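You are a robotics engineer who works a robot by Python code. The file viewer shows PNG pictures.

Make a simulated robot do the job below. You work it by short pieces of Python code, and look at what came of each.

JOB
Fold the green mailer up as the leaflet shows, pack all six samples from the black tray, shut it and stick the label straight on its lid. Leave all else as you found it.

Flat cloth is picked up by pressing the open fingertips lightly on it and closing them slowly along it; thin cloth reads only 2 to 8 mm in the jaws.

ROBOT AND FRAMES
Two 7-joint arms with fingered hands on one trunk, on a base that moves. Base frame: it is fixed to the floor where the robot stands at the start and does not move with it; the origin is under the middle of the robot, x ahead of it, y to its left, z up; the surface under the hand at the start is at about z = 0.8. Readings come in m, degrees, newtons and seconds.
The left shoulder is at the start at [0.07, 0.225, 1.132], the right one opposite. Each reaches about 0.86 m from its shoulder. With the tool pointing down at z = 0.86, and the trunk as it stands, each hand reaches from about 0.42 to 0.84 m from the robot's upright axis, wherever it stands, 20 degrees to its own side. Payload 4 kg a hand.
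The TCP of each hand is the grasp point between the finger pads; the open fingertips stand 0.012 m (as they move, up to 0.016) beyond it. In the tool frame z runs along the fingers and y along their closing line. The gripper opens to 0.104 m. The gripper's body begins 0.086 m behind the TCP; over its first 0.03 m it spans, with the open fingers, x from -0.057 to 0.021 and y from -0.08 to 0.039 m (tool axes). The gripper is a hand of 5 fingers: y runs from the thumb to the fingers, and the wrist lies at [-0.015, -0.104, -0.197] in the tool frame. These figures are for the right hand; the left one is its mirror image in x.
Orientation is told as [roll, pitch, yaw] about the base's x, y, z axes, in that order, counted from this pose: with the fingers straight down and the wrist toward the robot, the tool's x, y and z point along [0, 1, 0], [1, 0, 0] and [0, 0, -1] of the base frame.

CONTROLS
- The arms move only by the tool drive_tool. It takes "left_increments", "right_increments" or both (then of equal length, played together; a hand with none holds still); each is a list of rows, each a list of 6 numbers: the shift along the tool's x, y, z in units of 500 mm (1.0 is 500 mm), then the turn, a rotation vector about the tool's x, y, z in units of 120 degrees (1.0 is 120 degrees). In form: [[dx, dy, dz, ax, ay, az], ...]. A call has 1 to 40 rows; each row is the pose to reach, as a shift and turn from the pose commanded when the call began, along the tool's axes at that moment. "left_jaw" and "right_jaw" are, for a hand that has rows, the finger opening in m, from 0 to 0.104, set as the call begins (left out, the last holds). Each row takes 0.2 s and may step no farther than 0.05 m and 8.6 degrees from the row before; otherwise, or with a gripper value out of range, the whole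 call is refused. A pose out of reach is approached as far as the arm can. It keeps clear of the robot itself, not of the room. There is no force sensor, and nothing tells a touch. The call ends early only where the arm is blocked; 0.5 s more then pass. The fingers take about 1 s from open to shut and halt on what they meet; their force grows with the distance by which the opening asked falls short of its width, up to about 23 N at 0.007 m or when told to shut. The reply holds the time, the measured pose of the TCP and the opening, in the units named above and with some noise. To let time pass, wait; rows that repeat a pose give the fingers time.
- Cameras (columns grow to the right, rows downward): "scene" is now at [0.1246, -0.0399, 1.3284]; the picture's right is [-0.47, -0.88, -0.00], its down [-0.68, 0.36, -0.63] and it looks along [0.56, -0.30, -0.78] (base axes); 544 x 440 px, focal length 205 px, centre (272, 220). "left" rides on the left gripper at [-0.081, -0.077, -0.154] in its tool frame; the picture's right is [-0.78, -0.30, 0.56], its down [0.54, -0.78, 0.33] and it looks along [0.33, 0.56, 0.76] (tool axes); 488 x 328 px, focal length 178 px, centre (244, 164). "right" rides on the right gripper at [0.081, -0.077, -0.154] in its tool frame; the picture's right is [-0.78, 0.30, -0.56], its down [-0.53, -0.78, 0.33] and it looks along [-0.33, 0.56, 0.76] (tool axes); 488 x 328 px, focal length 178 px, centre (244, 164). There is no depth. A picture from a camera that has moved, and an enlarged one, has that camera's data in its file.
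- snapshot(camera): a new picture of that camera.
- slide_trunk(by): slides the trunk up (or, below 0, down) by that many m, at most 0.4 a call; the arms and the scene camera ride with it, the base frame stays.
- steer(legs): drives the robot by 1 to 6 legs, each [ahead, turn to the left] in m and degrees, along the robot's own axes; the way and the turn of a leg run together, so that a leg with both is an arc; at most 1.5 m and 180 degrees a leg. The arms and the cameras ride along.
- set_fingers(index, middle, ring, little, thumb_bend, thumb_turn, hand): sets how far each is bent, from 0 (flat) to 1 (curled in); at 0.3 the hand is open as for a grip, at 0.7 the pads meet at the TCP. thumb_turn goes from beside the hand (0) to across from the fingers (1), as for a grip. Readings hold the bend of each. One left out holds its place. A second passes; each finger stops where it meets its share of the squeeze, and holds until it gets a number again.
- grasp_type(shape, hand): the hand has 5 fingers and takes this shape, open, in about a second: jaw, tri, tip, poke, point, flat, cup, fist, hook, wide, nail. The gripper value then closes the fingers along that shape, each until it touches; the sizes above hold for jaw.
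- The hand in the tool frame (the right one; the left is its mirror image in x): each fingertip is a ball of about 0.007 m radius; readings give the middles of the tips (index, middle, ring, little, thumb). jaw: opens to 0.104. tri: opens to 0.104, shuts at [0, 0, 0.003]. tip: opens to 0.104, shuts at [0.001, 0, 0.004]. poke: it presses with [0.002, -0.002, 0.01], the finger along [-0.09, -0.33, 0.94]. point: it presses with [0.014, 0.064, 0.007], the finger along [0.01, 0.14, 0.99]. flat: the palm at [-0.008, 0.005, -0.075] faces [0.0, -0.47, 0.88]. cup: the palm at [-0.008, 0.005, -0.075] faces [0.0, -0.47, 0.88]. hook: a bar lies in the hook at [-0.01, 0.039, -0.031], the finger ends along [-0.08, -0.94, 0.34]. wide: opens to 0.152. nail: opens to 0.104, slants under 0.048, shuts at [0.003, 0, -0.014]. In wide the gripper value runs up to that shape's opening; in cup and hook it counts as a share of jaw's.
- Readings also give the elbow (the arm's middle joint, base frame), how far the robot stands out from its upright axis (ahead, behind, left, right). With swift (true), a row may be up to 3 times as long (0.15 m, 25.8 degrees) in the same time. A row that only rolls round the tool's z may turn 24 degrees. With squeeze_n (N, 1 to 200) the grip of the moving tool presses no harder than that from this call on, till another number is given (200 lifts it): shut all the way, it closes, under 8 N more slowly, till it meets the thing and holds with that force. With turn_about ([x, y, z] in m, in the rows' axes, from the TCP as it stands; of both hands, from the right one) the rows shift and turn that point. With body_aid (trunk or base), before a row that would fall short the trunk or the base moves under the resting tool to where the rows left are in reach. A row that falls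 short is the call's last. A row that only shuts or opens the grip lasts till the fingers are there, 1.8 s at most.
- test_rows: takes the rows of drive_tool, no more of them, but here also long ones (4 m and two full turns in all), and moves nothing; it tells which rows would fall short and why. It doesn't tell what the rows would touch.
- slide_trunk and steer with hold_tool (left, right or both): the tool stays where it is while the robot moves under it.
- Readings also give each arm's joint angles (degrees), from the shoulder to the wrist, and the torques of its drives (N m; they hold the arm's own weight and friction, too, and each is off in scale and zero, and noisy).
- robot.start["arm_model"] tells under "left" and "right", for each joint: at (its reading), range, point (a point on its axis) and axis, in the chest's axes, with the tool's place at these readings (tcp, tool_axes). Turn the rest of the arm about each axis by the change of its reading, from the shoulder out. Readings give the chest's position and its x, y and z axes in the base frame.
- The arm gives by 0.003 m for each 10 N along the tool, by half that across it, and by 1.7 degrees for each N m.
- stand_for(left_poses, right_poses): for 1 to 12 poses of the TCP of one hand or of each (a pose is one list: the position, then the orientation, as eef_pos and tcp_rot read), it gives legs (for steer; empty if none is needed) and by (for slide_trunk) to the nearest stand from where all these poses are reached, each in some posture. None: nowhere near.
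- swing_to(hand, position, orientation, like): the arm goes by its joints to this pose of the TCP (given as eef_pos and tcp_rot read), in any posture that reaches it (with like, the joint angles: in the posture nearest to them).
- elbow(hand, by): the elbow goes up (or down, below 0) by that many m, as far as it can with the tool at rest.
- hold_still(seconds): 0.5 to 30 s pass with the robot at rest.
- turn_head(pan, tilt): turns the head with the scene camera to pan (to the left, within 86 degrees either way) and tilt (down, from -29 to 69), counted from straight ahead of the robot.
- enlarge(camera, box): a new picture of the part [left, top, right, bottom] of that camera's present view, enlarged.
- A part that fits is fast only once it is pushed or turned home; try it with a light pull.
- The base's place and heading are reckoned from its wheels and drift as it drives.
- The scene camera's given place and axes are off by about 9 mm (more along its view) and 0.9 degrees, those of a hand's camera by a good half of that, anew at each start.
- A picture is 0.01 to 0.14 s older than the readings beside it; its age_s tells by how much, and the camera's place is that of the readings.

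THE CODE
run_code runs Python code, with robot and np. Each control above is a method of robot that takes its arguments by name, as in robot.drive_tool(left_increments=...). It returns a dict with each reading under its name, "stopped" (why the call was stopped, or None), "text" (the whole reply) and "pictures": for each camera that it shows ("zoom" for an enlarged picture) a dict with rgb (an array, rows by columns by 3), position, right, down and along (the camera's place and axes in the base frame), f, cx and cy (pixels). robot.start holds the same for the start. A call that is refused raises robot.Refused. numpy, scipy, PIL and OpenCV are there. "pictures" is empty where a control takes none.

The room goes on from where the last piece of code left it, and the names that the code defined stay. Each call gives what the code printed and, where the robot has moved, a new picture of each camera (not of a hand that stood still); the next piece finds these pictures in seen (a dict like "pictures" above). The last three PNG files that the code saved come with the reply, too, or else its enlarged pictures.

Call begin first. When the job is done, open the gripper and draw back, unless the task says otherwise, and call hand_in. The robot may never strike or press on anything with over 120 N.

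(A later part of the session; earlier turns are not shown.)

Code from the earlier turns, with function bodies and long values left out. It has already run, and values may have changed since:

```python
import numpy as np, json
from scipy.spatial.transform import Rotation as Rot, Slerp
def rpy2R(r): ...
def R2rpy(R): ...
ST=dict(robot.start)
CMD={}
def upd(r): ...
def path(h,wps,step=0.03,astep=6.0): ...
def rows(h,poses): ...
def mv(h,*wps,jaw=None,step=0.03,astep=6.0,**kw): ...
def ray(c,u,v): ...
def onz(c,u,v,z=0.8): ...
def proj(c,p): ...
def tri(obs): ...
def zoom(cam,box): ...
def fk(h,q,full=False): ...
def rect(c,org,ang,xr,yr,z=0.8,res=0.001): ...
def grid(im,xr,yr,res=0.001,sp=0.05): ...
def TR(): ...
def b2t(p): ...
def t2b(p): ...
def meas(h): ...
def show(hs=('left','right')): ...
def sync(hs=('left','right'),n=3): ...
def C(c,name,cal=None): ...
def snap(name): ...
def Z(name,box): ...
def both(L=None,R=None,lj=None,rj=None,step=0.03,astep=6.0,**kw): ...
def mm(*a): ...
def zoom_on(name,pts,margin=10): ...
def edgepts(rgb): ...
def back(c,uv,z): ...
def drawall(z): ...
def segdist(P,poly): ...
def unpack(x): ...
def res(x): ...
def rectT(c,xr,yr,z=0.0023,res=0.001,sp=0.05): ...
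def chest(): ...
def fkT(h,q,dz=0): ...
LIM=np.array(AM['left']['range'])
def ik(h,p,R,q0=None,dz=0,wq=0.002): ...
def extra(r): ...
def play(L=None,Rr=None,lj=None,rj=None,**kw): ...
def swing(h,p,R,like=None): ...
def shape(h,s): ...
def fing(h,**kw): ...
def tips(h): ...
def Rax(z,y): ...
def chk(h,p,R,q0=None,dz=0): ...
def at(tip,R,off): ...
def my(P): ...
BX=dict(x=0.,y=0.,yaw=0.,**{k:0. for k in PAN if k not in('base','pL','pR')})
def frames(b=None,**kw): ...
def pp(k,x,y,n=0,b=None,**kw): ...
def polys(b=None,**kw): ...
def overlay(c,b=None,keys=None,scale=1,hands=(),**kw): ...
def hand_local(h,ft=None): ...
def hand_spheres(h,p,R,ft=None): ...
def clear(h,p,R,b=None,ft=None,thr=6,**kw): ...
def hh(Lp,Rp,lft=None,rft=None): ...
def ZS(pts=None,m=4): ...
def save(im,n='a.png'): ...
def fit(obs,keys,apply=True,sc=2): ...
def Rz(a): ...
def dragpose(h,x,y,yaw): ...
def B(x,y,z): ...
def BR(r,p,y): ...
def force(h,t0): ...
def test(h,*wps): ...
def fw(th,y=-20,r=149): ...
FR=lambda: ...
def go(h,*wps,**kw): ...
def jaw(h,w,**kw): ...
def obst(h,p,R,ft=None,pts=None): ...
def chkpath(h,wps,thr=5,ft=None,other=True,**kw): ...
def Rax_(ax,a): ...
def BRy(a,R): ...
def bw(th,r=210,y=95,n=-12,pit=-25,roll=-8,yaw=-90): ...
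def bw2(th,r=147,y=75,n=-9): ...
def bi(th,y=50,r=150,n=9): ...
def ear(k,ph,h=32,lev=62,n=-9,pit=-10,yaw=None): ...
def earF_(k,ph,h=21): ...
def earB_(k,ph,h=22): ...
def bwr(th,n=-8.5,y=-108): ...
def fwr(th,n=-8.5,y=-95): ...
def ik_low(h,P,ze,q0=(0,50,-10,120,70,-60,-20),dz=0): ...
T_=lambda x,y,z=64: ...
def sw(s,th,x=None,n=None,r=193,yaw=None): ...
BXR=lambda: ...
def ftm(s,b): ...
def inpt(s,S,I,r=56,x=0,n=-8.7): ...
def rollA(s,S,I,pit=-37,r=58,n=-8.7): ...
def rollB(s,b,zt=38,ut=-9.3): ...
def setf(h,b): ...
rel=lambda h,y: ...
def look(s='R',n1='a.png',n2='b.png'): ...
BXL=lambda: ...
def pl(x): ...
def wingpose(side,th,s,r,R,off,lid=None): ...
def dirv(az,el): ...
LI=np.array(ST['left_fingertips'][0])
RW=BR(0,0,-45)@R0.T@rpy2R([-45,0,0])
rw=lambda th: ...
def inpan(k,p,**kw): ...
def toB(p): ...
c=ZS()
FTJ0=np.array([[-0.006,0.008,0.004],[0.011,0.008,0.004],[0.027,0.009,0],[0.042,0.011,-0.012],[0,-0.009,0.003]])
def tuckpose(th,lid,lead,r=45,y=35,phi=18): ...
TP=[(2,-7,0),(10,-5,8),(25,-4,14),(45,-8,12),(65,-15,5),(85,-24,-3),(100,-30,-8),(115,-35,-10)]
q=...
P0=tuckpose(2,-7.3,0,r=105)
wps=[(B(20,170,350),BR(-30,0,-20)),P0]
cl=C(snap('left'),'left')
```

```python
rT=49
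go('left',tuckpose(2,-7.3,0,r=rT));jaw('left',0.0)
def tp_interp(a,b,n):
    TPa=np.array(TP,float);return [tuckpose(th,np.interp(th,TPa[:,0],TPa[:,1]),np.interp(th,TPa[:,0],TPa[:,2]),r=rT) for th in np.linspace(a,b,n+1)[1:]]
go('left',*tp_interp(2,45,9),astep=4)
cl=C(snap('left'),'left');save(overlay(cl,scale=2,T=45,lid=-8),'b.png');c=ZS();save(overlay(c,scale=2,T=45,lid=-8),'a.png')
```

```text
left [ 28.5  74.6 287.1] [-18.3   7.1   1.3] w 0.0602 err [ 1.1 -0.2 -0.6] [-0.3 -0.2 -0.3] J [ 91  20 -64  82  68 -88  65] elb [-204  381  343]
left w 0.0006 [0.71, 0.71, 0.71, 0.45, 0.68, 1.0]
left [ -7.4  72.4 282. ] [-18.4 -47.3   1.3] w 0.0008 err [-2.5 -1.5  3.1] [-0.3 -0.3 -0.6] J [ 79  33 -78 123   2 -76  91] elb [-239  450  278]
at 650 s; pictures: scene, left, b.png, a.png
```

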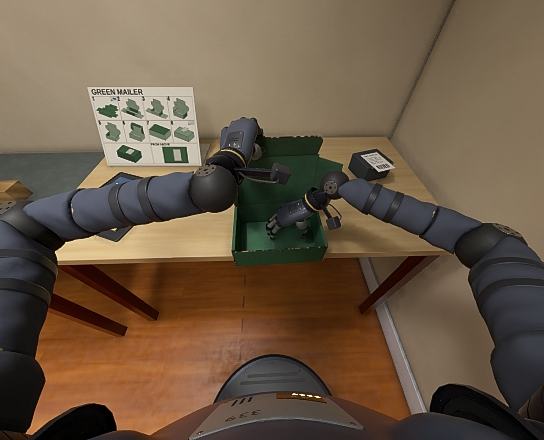

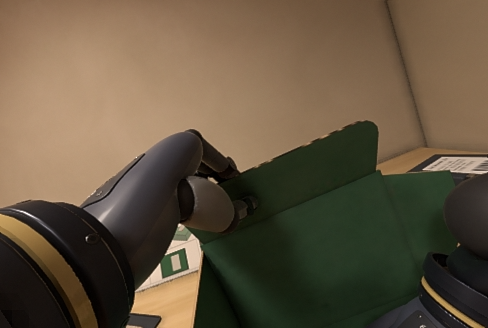

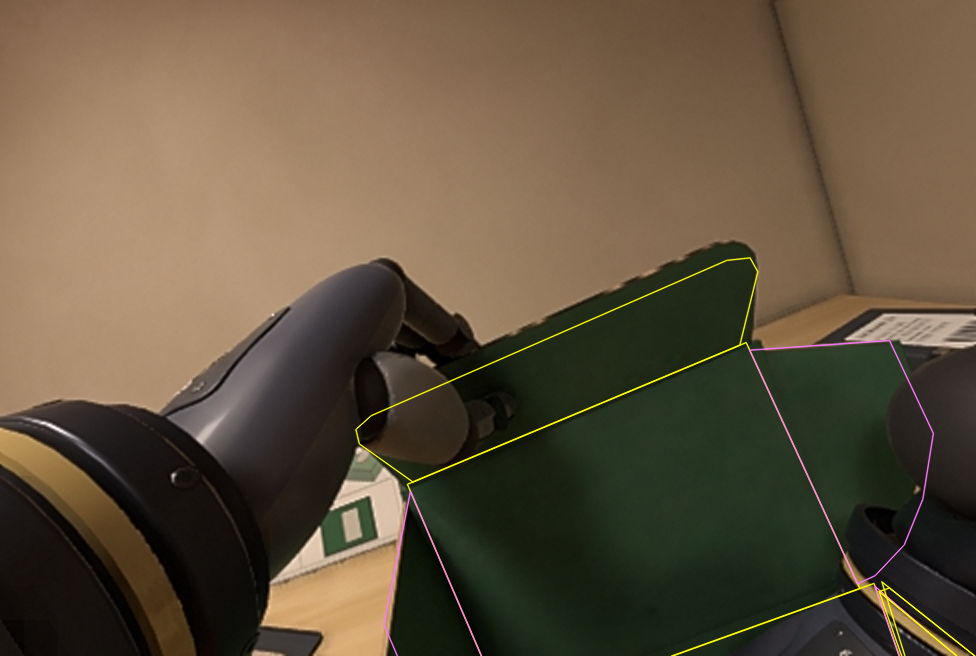

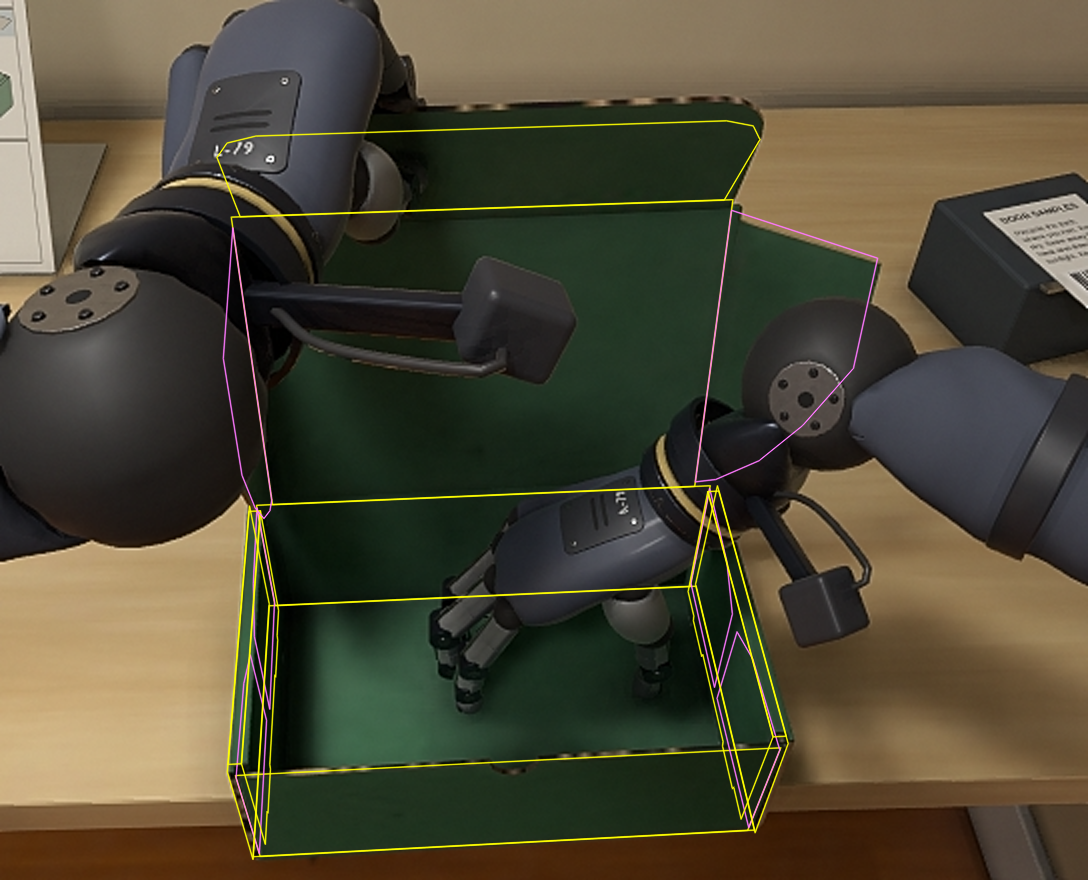

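```python
TP=[(2,-7,0),(10,-5,8),(25,-4,14),(45,-8,12),(65,-15,12),(85,-24,10),(100,-30,7),(115,-35,4),(125,-38,2)]
for th,lid,lead in TP[4:]:
    P=tuckpose(th,lid,lead,r=rT)
    print(th,toB(P[0]),{k:v for k,v in clear('left',*P,thr=15,T=th,lid=lid).items() if k[-1]!='T'},hh(P,meas('right')))
print(test('left',*tp_interp(45,122,16)))
go('left',*tp_interp(45,85,8),astep=4)
cl=C(snap('left'),'left');save(overlay(cl,scale=2,T=85,lid=-24),'b.png');c=ZS();save(overlay(c,scale=2,T=85,lid=-24),'a.png')
```

```text
65 [ 93.9  35.  267. ] {} (115, 'cam', 'cam')
85 [111.5  35.  250.3] {} (86, 'cam', 'cam')
100 [122.7  35.  235.3] {} (73, 'cam', 'cam')
115 [131.6  35.  219.3] {'wrist-IL': 14} (47, 'cam', 'palm')
125 [137.2  35.  208.2] {'wrist-F': 1, 'wrist-eFL': -9, 'wrist-SL': -11, 'wrist-IL': -13, 'palm-wL': 12} (25, 'cam', 'palm')
None
left [ 22.4  74.  256.3] [-18.2 -69.4   1.5] w 0.0004 err [-0.8 -0.7  6. ] [-0.1 -0.4 -0.3] J [ 69  33 -86 115 -37 -68 104] elb [-251  448  226]
at 652 s; pictures: scene, left, b.png, a.png
```

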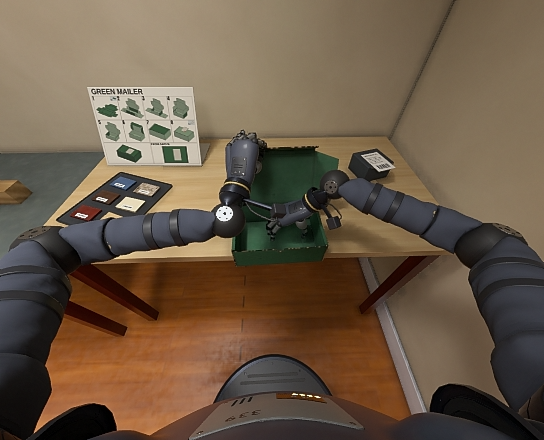

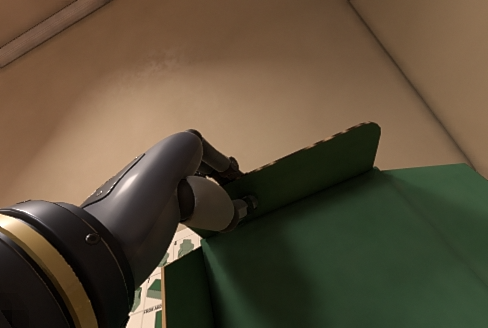

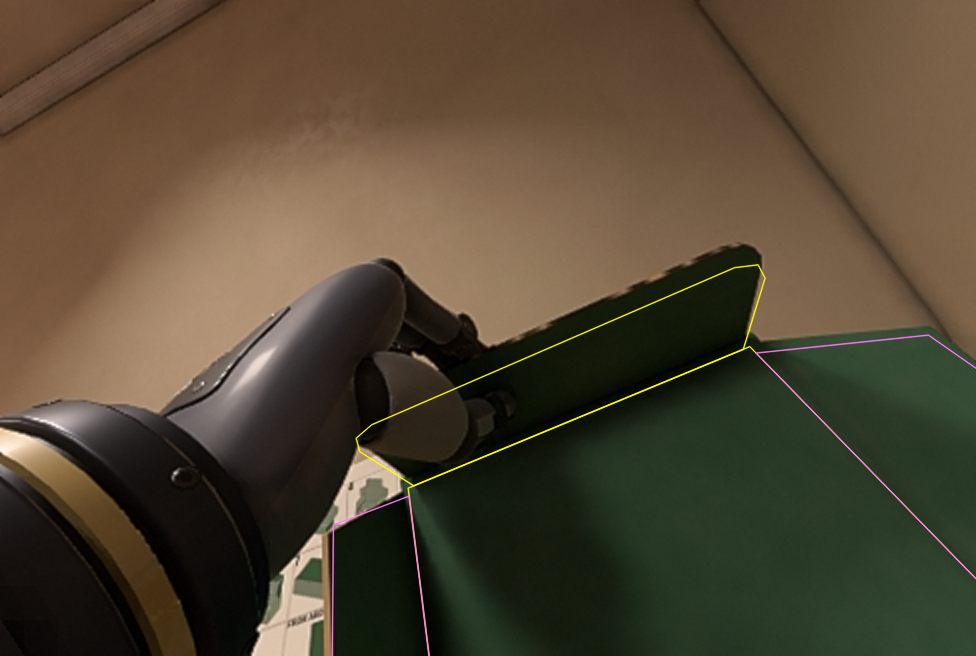

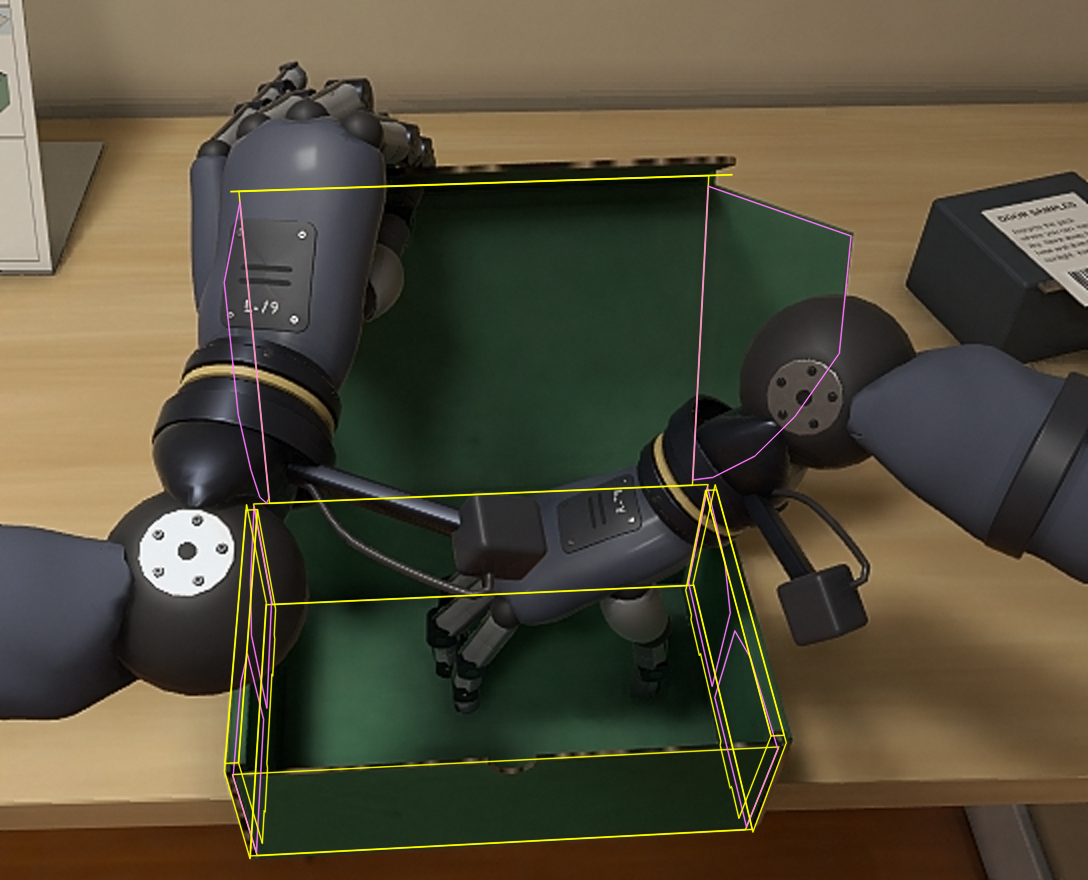

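```python
TP=[(2,-7,0),(10,-5,8),(25,-4,14),(45,-8,12),(65,-15,12),(85,-24,10),(100,-30,4),(115,-35,-3),(125,-38,-8)]
for th,lid,lead in TP[6:]:
    P=tuckpose(th,lid,lead,r=rT)
    print(th,toB(P[0]),{k:v for k,v in clear('left',*P,thr=15,T=th,lid=lid).items() if k[-1]!='T'},hh(P,meas('right')))
go('left',*tp_interp(85,122,8),astep=4)
cl=C(snap('left'),'left');save(overlay(cl,scale=2,T=114,lid=-37),'b.png');c=ZS();save(overlay(c,scale=2,T=114,lid=-37),'a.png')
```

```text
100 [122.7  35.  235.3] {} (76, 'cam', 'cam')
115 [131.6  35.  219.3] {} (63, 'cam', 'palm')
125 [137.2  35.  208.2] {} (49, 'cam', 'palm')
left [ 47.5  74.8 218.5] [-18.3 -77.1   1.5] w 0.0004 err [ 0.3 -0.6  6.9] [-0.  -0.7 -0.4] J [ 65  30 -90 103 -55 -66 115] elb [-255  435  202]
at 654 s; pictures: scene, left, b.png, a.png
```

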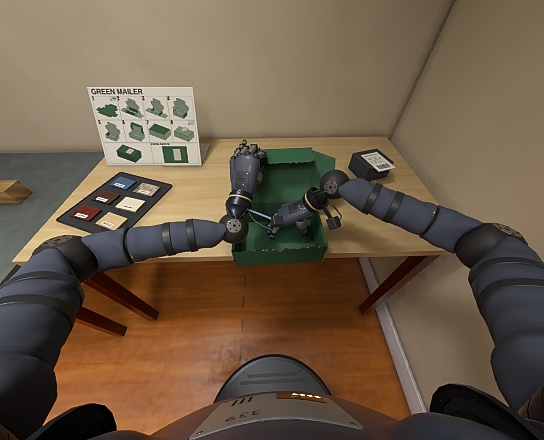

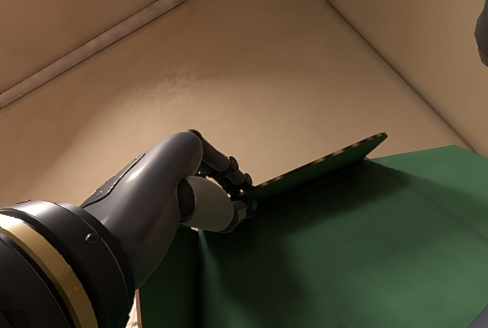

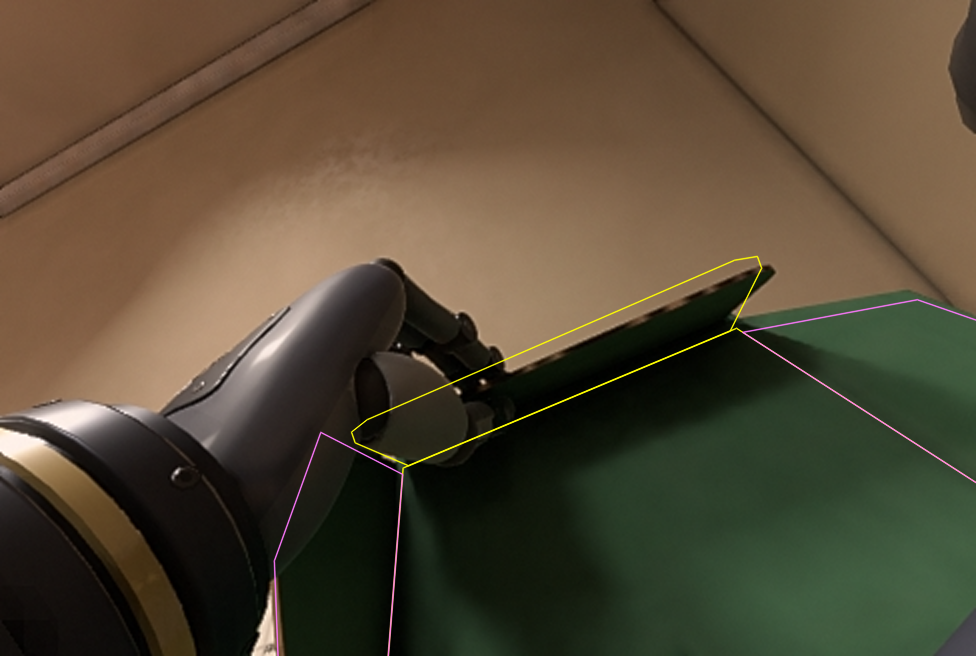

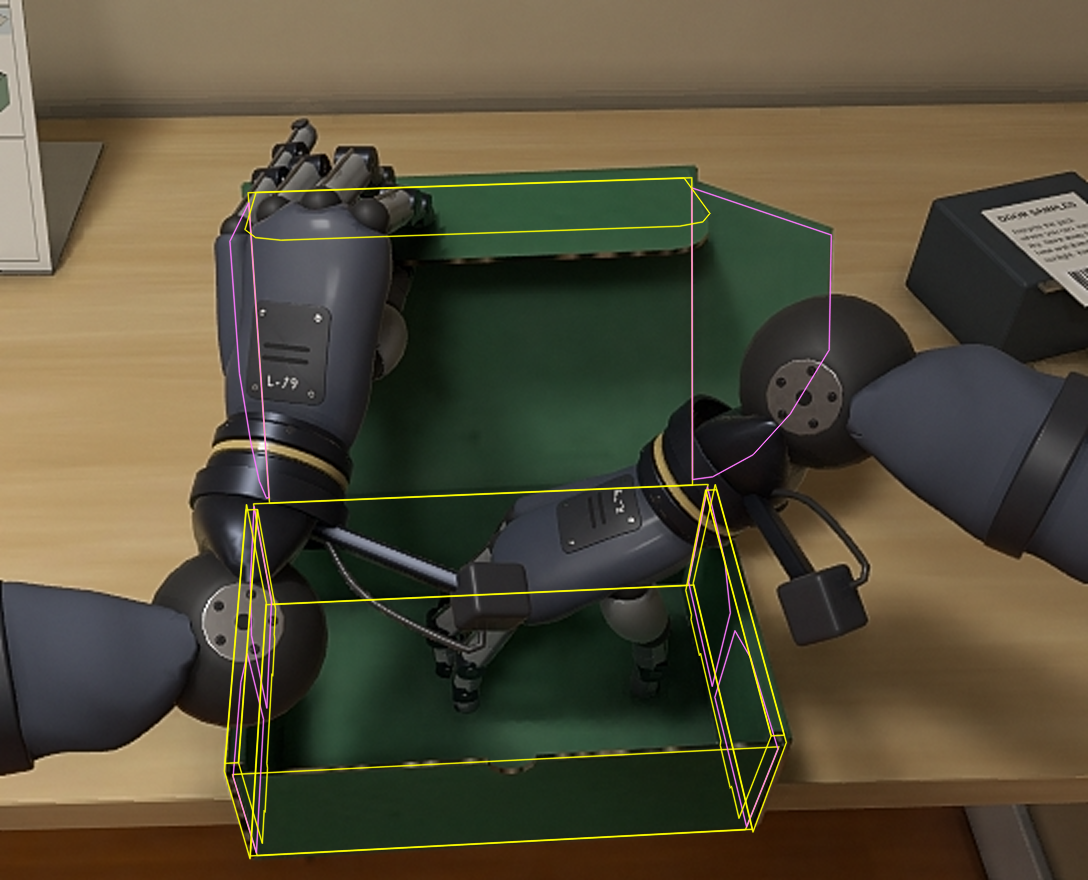

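```python
go('left',tuckpose(110,-33,-3,r=rT),tuckpose(100,-28,-3,r=rT),tuckpose(88,-22,-3,r=rT),astep=4)
jaw('left',0.03);jaw('left',0.06)
go('left',tuckpose(88,-22,-3,r=85),tuckpose(88,-22,-6,r=125),step=0.015)
cl=C(snap('left'),'left');save(overlay(cl,scale=2,T=85,lid=-20),'b.png');c=ZS();save(overlay(c,scale=2,T=85,lid=-20),'a.png')
```

```text
left [ 14.1  73.1 250.1] [-18.7 -61.4   1.7] w 0.0004 err [-2.1 -1.4  1.2] [-0.3 -0.4 -0.5] J [ 71  33 -85 118 -26 -70  99] elb [-252  452  236]
left w 0.0306 [0.58, 0.59, 0.58, 0.56, 0.58, 1.0]
left w 0.0598 [0.47, 0.47, 0.47, 0.47, 0.47, 0.99]
left [-53.7  73.4 280.8] [-18.8 -58.1   1.7] w 0.0601 err [-1.6  0.8 -1.4] [-0.4 -0.1 -0.6] J [ 73  33 -82 132 -17 -82  92] elb [-250  452  246]
at 661 s; pictures: scene, left, b.png, a.png
```

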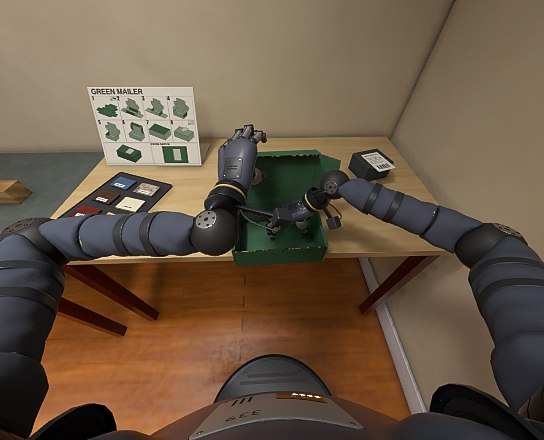

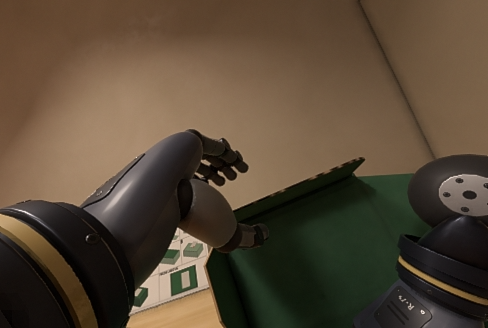

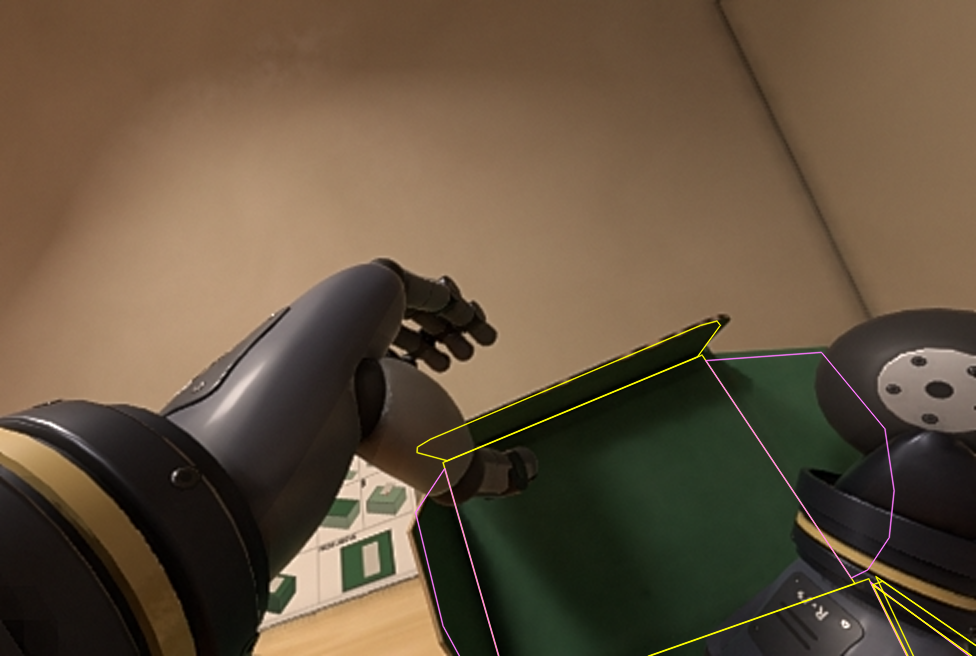

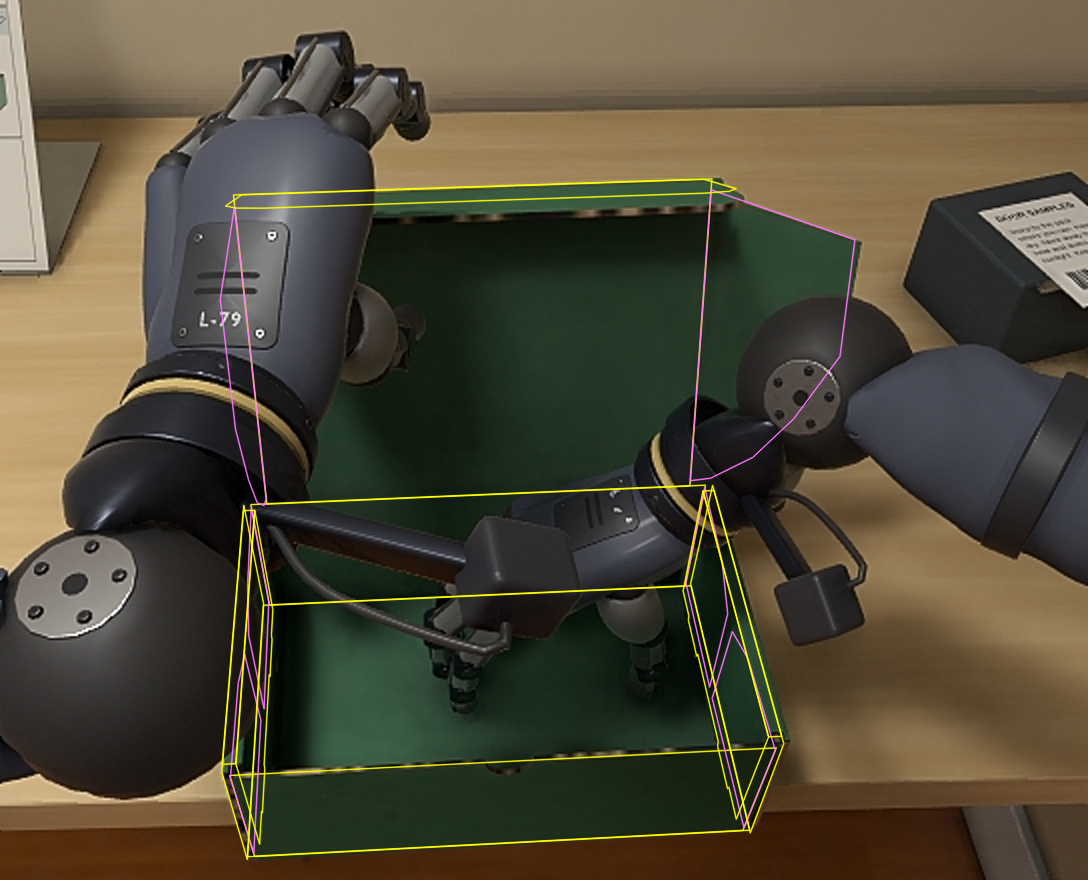

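```python
BX.update(lid=-19,T=90)
RL=BR(0,0,-90);RR=BR(0,0,90)
wl=[(B(-10,90,300),BR(-15,-30,-20)),(B(-40,130,220),BR(0,-5,-65)),(B(-40,124,130),RL)]
chkpath('left',wl,thr=12)
go('left',*wl);jaw('left',0.04);sync(('left',),2)
wl=[(B(-40,123,40),RL)];chkpath('left',wl,thr=8)
go('left',*wl,step=0.02)
print(rel('left',122))
look('L')
```

```text
path {} other hand (85, 'ring', 'idx') printer (999,) test None
left [-129.9  158.6  128. ] [ -0.   -0.4 -88.4] w 0.0601 err [ 0.8 -0.8 -2. ] [-0.4 -0.   0. ] J [ 82  48 -81 109 106 -63 -33] elb [-291  520  298]
left w 0.0413 [0.55, 0.55, 0.54, 0.54, 0.54, 1.0]
path {} other hand (44, 'ring', 'idx') printer (999,) test None
left [-131.2  159.5   41. ] [  0.1   0.1 -88.9] w 0.0404 err [-0.5  1.1  1. ] [ 0.1 -0.1 -0.5] J [ 74  48 -85 107  99 -55 -38] elb [-299  515  265]
[[-47.0, -25.0, 38.0], [-30.0, -27.0, 37.0], [-14.0, -26.0, 40.0], [-40.0, 30.0, 38.0]]
at 670 s; pictures: scene, left, b.png, a.png
```

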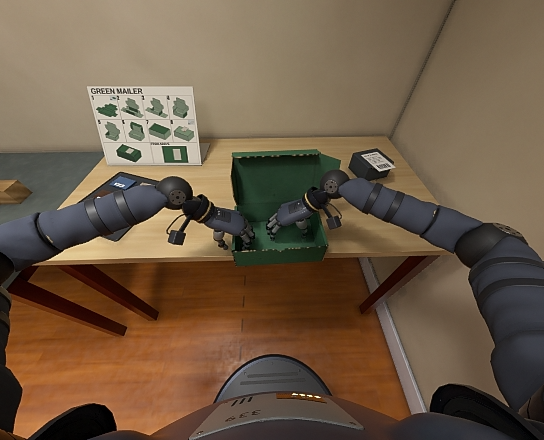

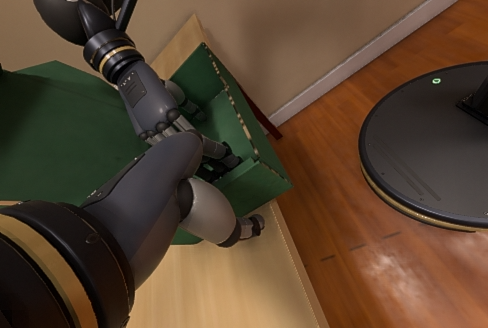

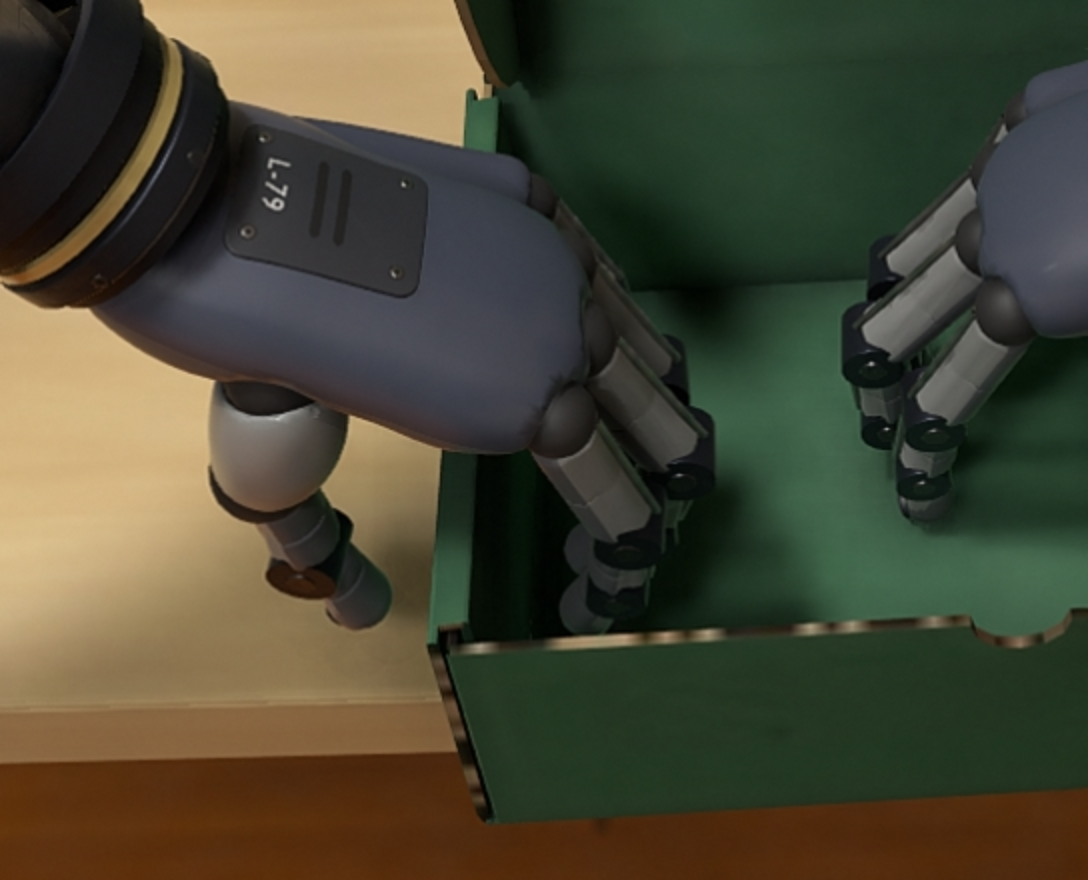

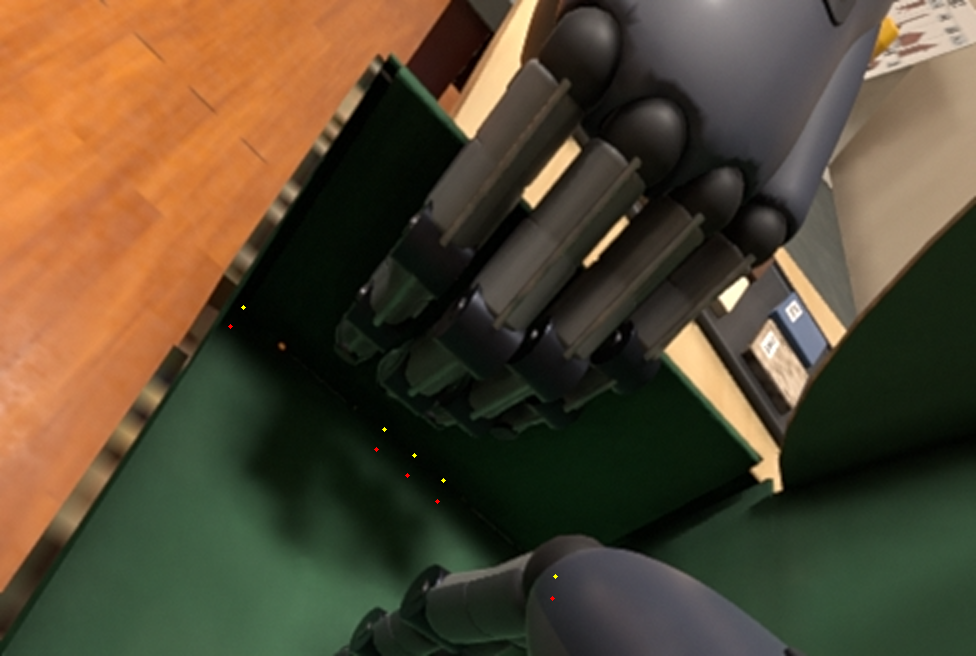

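```python
go('right',(B(-3,-40,25),RR),step=0.01);jaw('right',0.04);sync(('right',),2)
wr=[(B(-25,-50,110),RR),(B(-40,-123,115),RR),(B(-40,-123,40),RR)]
chkpath('right',wr,thr=8)
go('right',*wr[:2]);sync(('right',),1);go('right',wr[2],step=0.02)
print(rel('right',-122))
c=ZS();save(overlay(c,scale=2),'a.png')
```

```text
right [-86.4  -3.1  24.3] [-0.2 -0.4 91.5] w 0.0815 err [ 2.8  0.3 -0.7] [ 0.4 -0.2 -0.1] J [ 66  38 -74  94  95 -62 -43] elb [-265 -346  220]
right w 0.0403 [0.55, 0.55, 0.54, 0.54, 0.54, 1.0]
path {} other hand (52, 'ring', 'idx') printer (298, 'wrist') test None
right [-122.5  -88.4  115.5] [ 0.   0.  91.5] w 0.0403 err [ 1.4 -0.9  0.5] [ 0.   0.  -0.1] J [ 70  54 -67 107 105 -71 -43] elb [-313 -420  264]
right [-124.3  -85.2   41.5] [ 0.   0.2 91.6] w 0.0403 err [-0.4  2.3  1.5] [-0.2 -0.   0. ] J [ 63  53 -71 105 100 -64 -47] elb [-319 -417  239]
[[-47.0, 28.0, 37.0], [-29.0, 28.0, 38.0], [-12.0, 29.0, 42.0], [-41.0, -27.0, 38.0]]
at 677 s; pictures: scene, right, a.png
```

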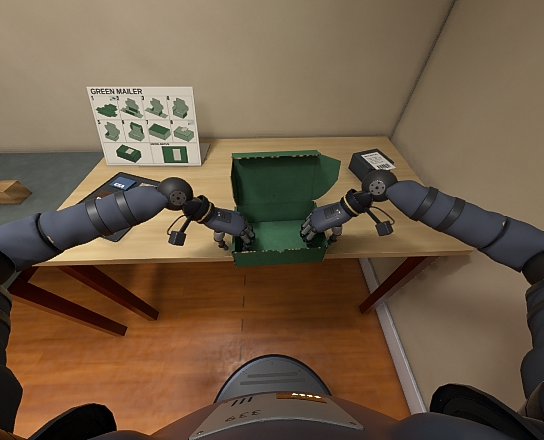

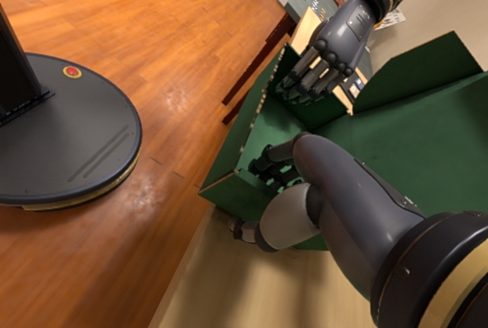

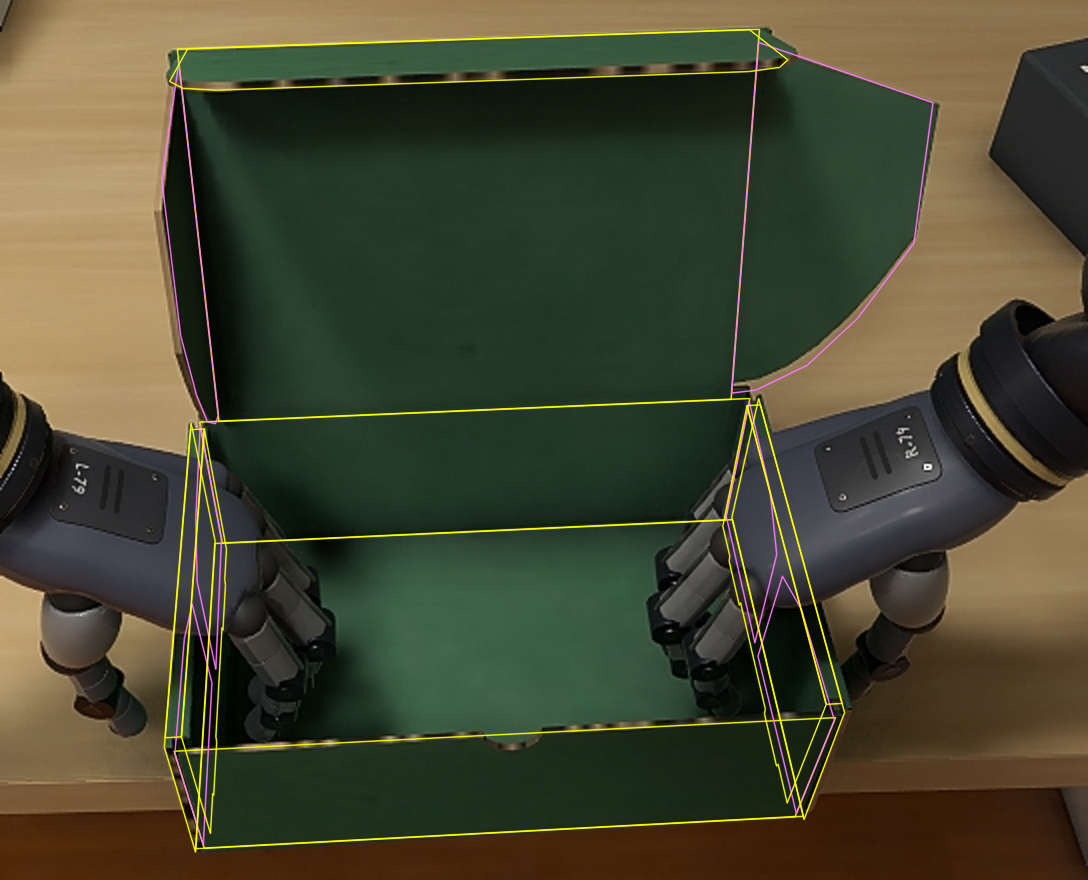

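```python
play(L=[CMD['left']],Rr=[CMD['right']],lj=0.0,rj=0.0,squeeze_n=12)
upd(robot.hold_still(seconds=0.5))
print(rel('left',122),rel('right',-122),ST['left_gripper_width'],ST['right_gripper_width'])
def boxmove(x,y,yaw,dz=0):
    o=B(0,0,0);Rr_=Rz(yaw-BX['yaw']);n=mm(x,y,dz)
    return [ (n+Rr_@(CMD[h][0]-o),Rr_@CMD[h][1]) for h in('left','right')]
a=boxmove(-60,55,1,2);b=boxmove(-32,120,0,1);c_=boxmove(-32,120,0,-1)
print(test('left',a[0],b[0]),test('right',a[1],b[1]))
n=8
def lin(P,Q,n): return [(P[0]+(Q[0]-P[0])*i/n,P[1]@Rot.from_rotvec(Rot.from_matrix(P[1].T@Q[1]).as_rotvec()*i/n).as_matrix()) for i in range(1,n+1)]
play(L=lin(CMD['left'],a[0],4)+lin(a[0],b[0],7)+[c_[0]],Rr=lin(CMD['right'],a[1],4)+lin(a[1],b[1],7)+[c_[1]])
BX.update(x=-32,y=120,yaw=0)
play(L=[CMD['left']],Rr=[CMD['right']],lj=0.04,rj=0.04,squeeze_n=200)
show()
c=ZS();save(overlay(c,scale=2),'a.png')
```

```text
[[-48.0, -9.0, 37.0], [-29.0, -10.0, 37.0], [-13.0, -12.0, 43.0], [-40.0, 10.0, 39.0]] [[-47.0, 8.0, 38.0], [-29.0, 8.0, 39.0], [-13.0, 8.0, 42.0], [-40.0, -12.0, 39.0]] 0.0068 0.0053
None None
left [-72.8 242.   41. ] [ -0.3   0.1 -89.9] w 0.039 err [-0.8 -1.   2. ] [0.1 0.3 0.1] J [ 73  50 -81  91 110 -64 -59] elb [-310  525  264]
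right [-72.6  -0.6  40. ] [ 0.3 -0.1 90.2] w 0.0398 err [-0.6  2.4  1. ] [0.1 0.3 0.2] J [ 67  37 -74  92  96 -64 -42] elb [-257 -346  227]
at 684 s; pictures: scene, right, left, a.png
```

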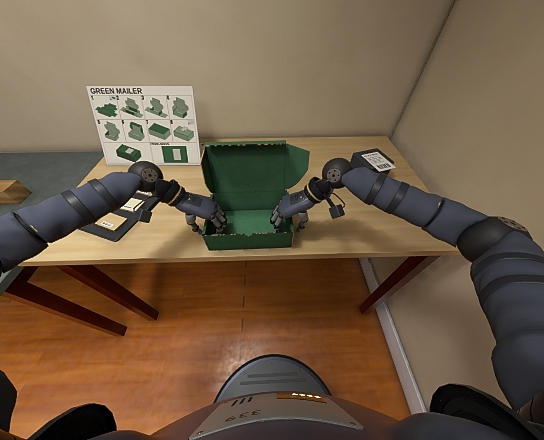

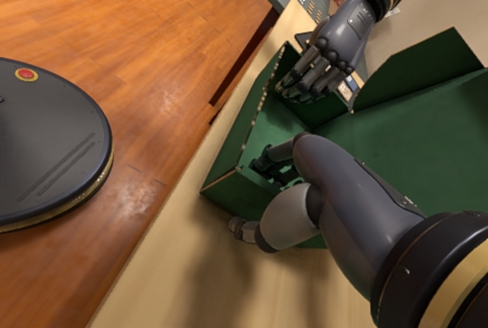

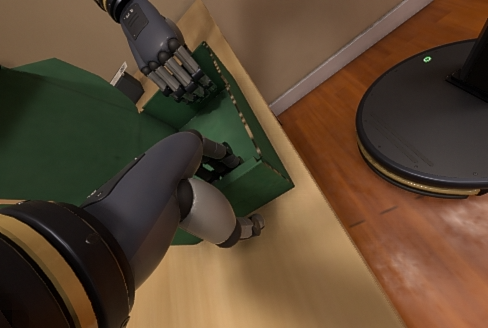

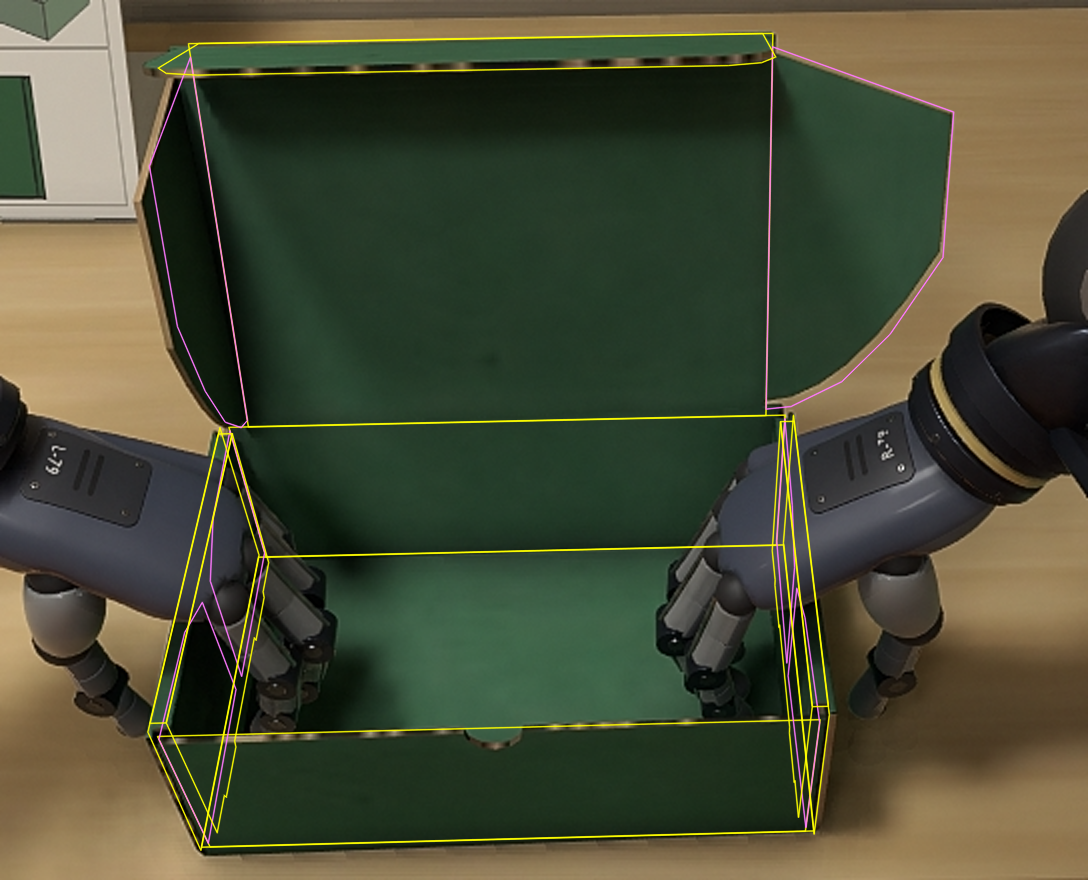

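```python
RL=BR(0,0,-90);RR=BR(0,0,90)
both(L=[(B(-40,123,115),RL),(B(-45,135,130),RL)],R=[(B(-40,-123,115),RR),(B(-45,-190,160),RR)])
c=ZS();save(overlay(c,scale=2),'a.png');cr=C(snap('right'),'right');save(overlay(cr,scale=2),'b.png');cl=C(snap('left'),'left');save(overlay(cl,scale=2),'c.png')
```

```text
left [-76.4 255.8 129.6] [ -0.3   0.1 -89.9] w 0.0389 err [ 0.6  0.8 -0.4] [0.1 0.3 0.1] J [ 81  53 -78  94 115 -73 -54] elb [-311  536  298]
right [-77.3 -66.6 159.5] [ 0.2 -0.2 90.2] w 0.0403 err [-0.3  3.4 -0.5] [0.2 0.2 0.2] J [ 77  46 -67  97 107 -76 -41] elb [-271 -383  279]
at 686 s; pictures: scene, right, left, a.png, b.png, c.png
```

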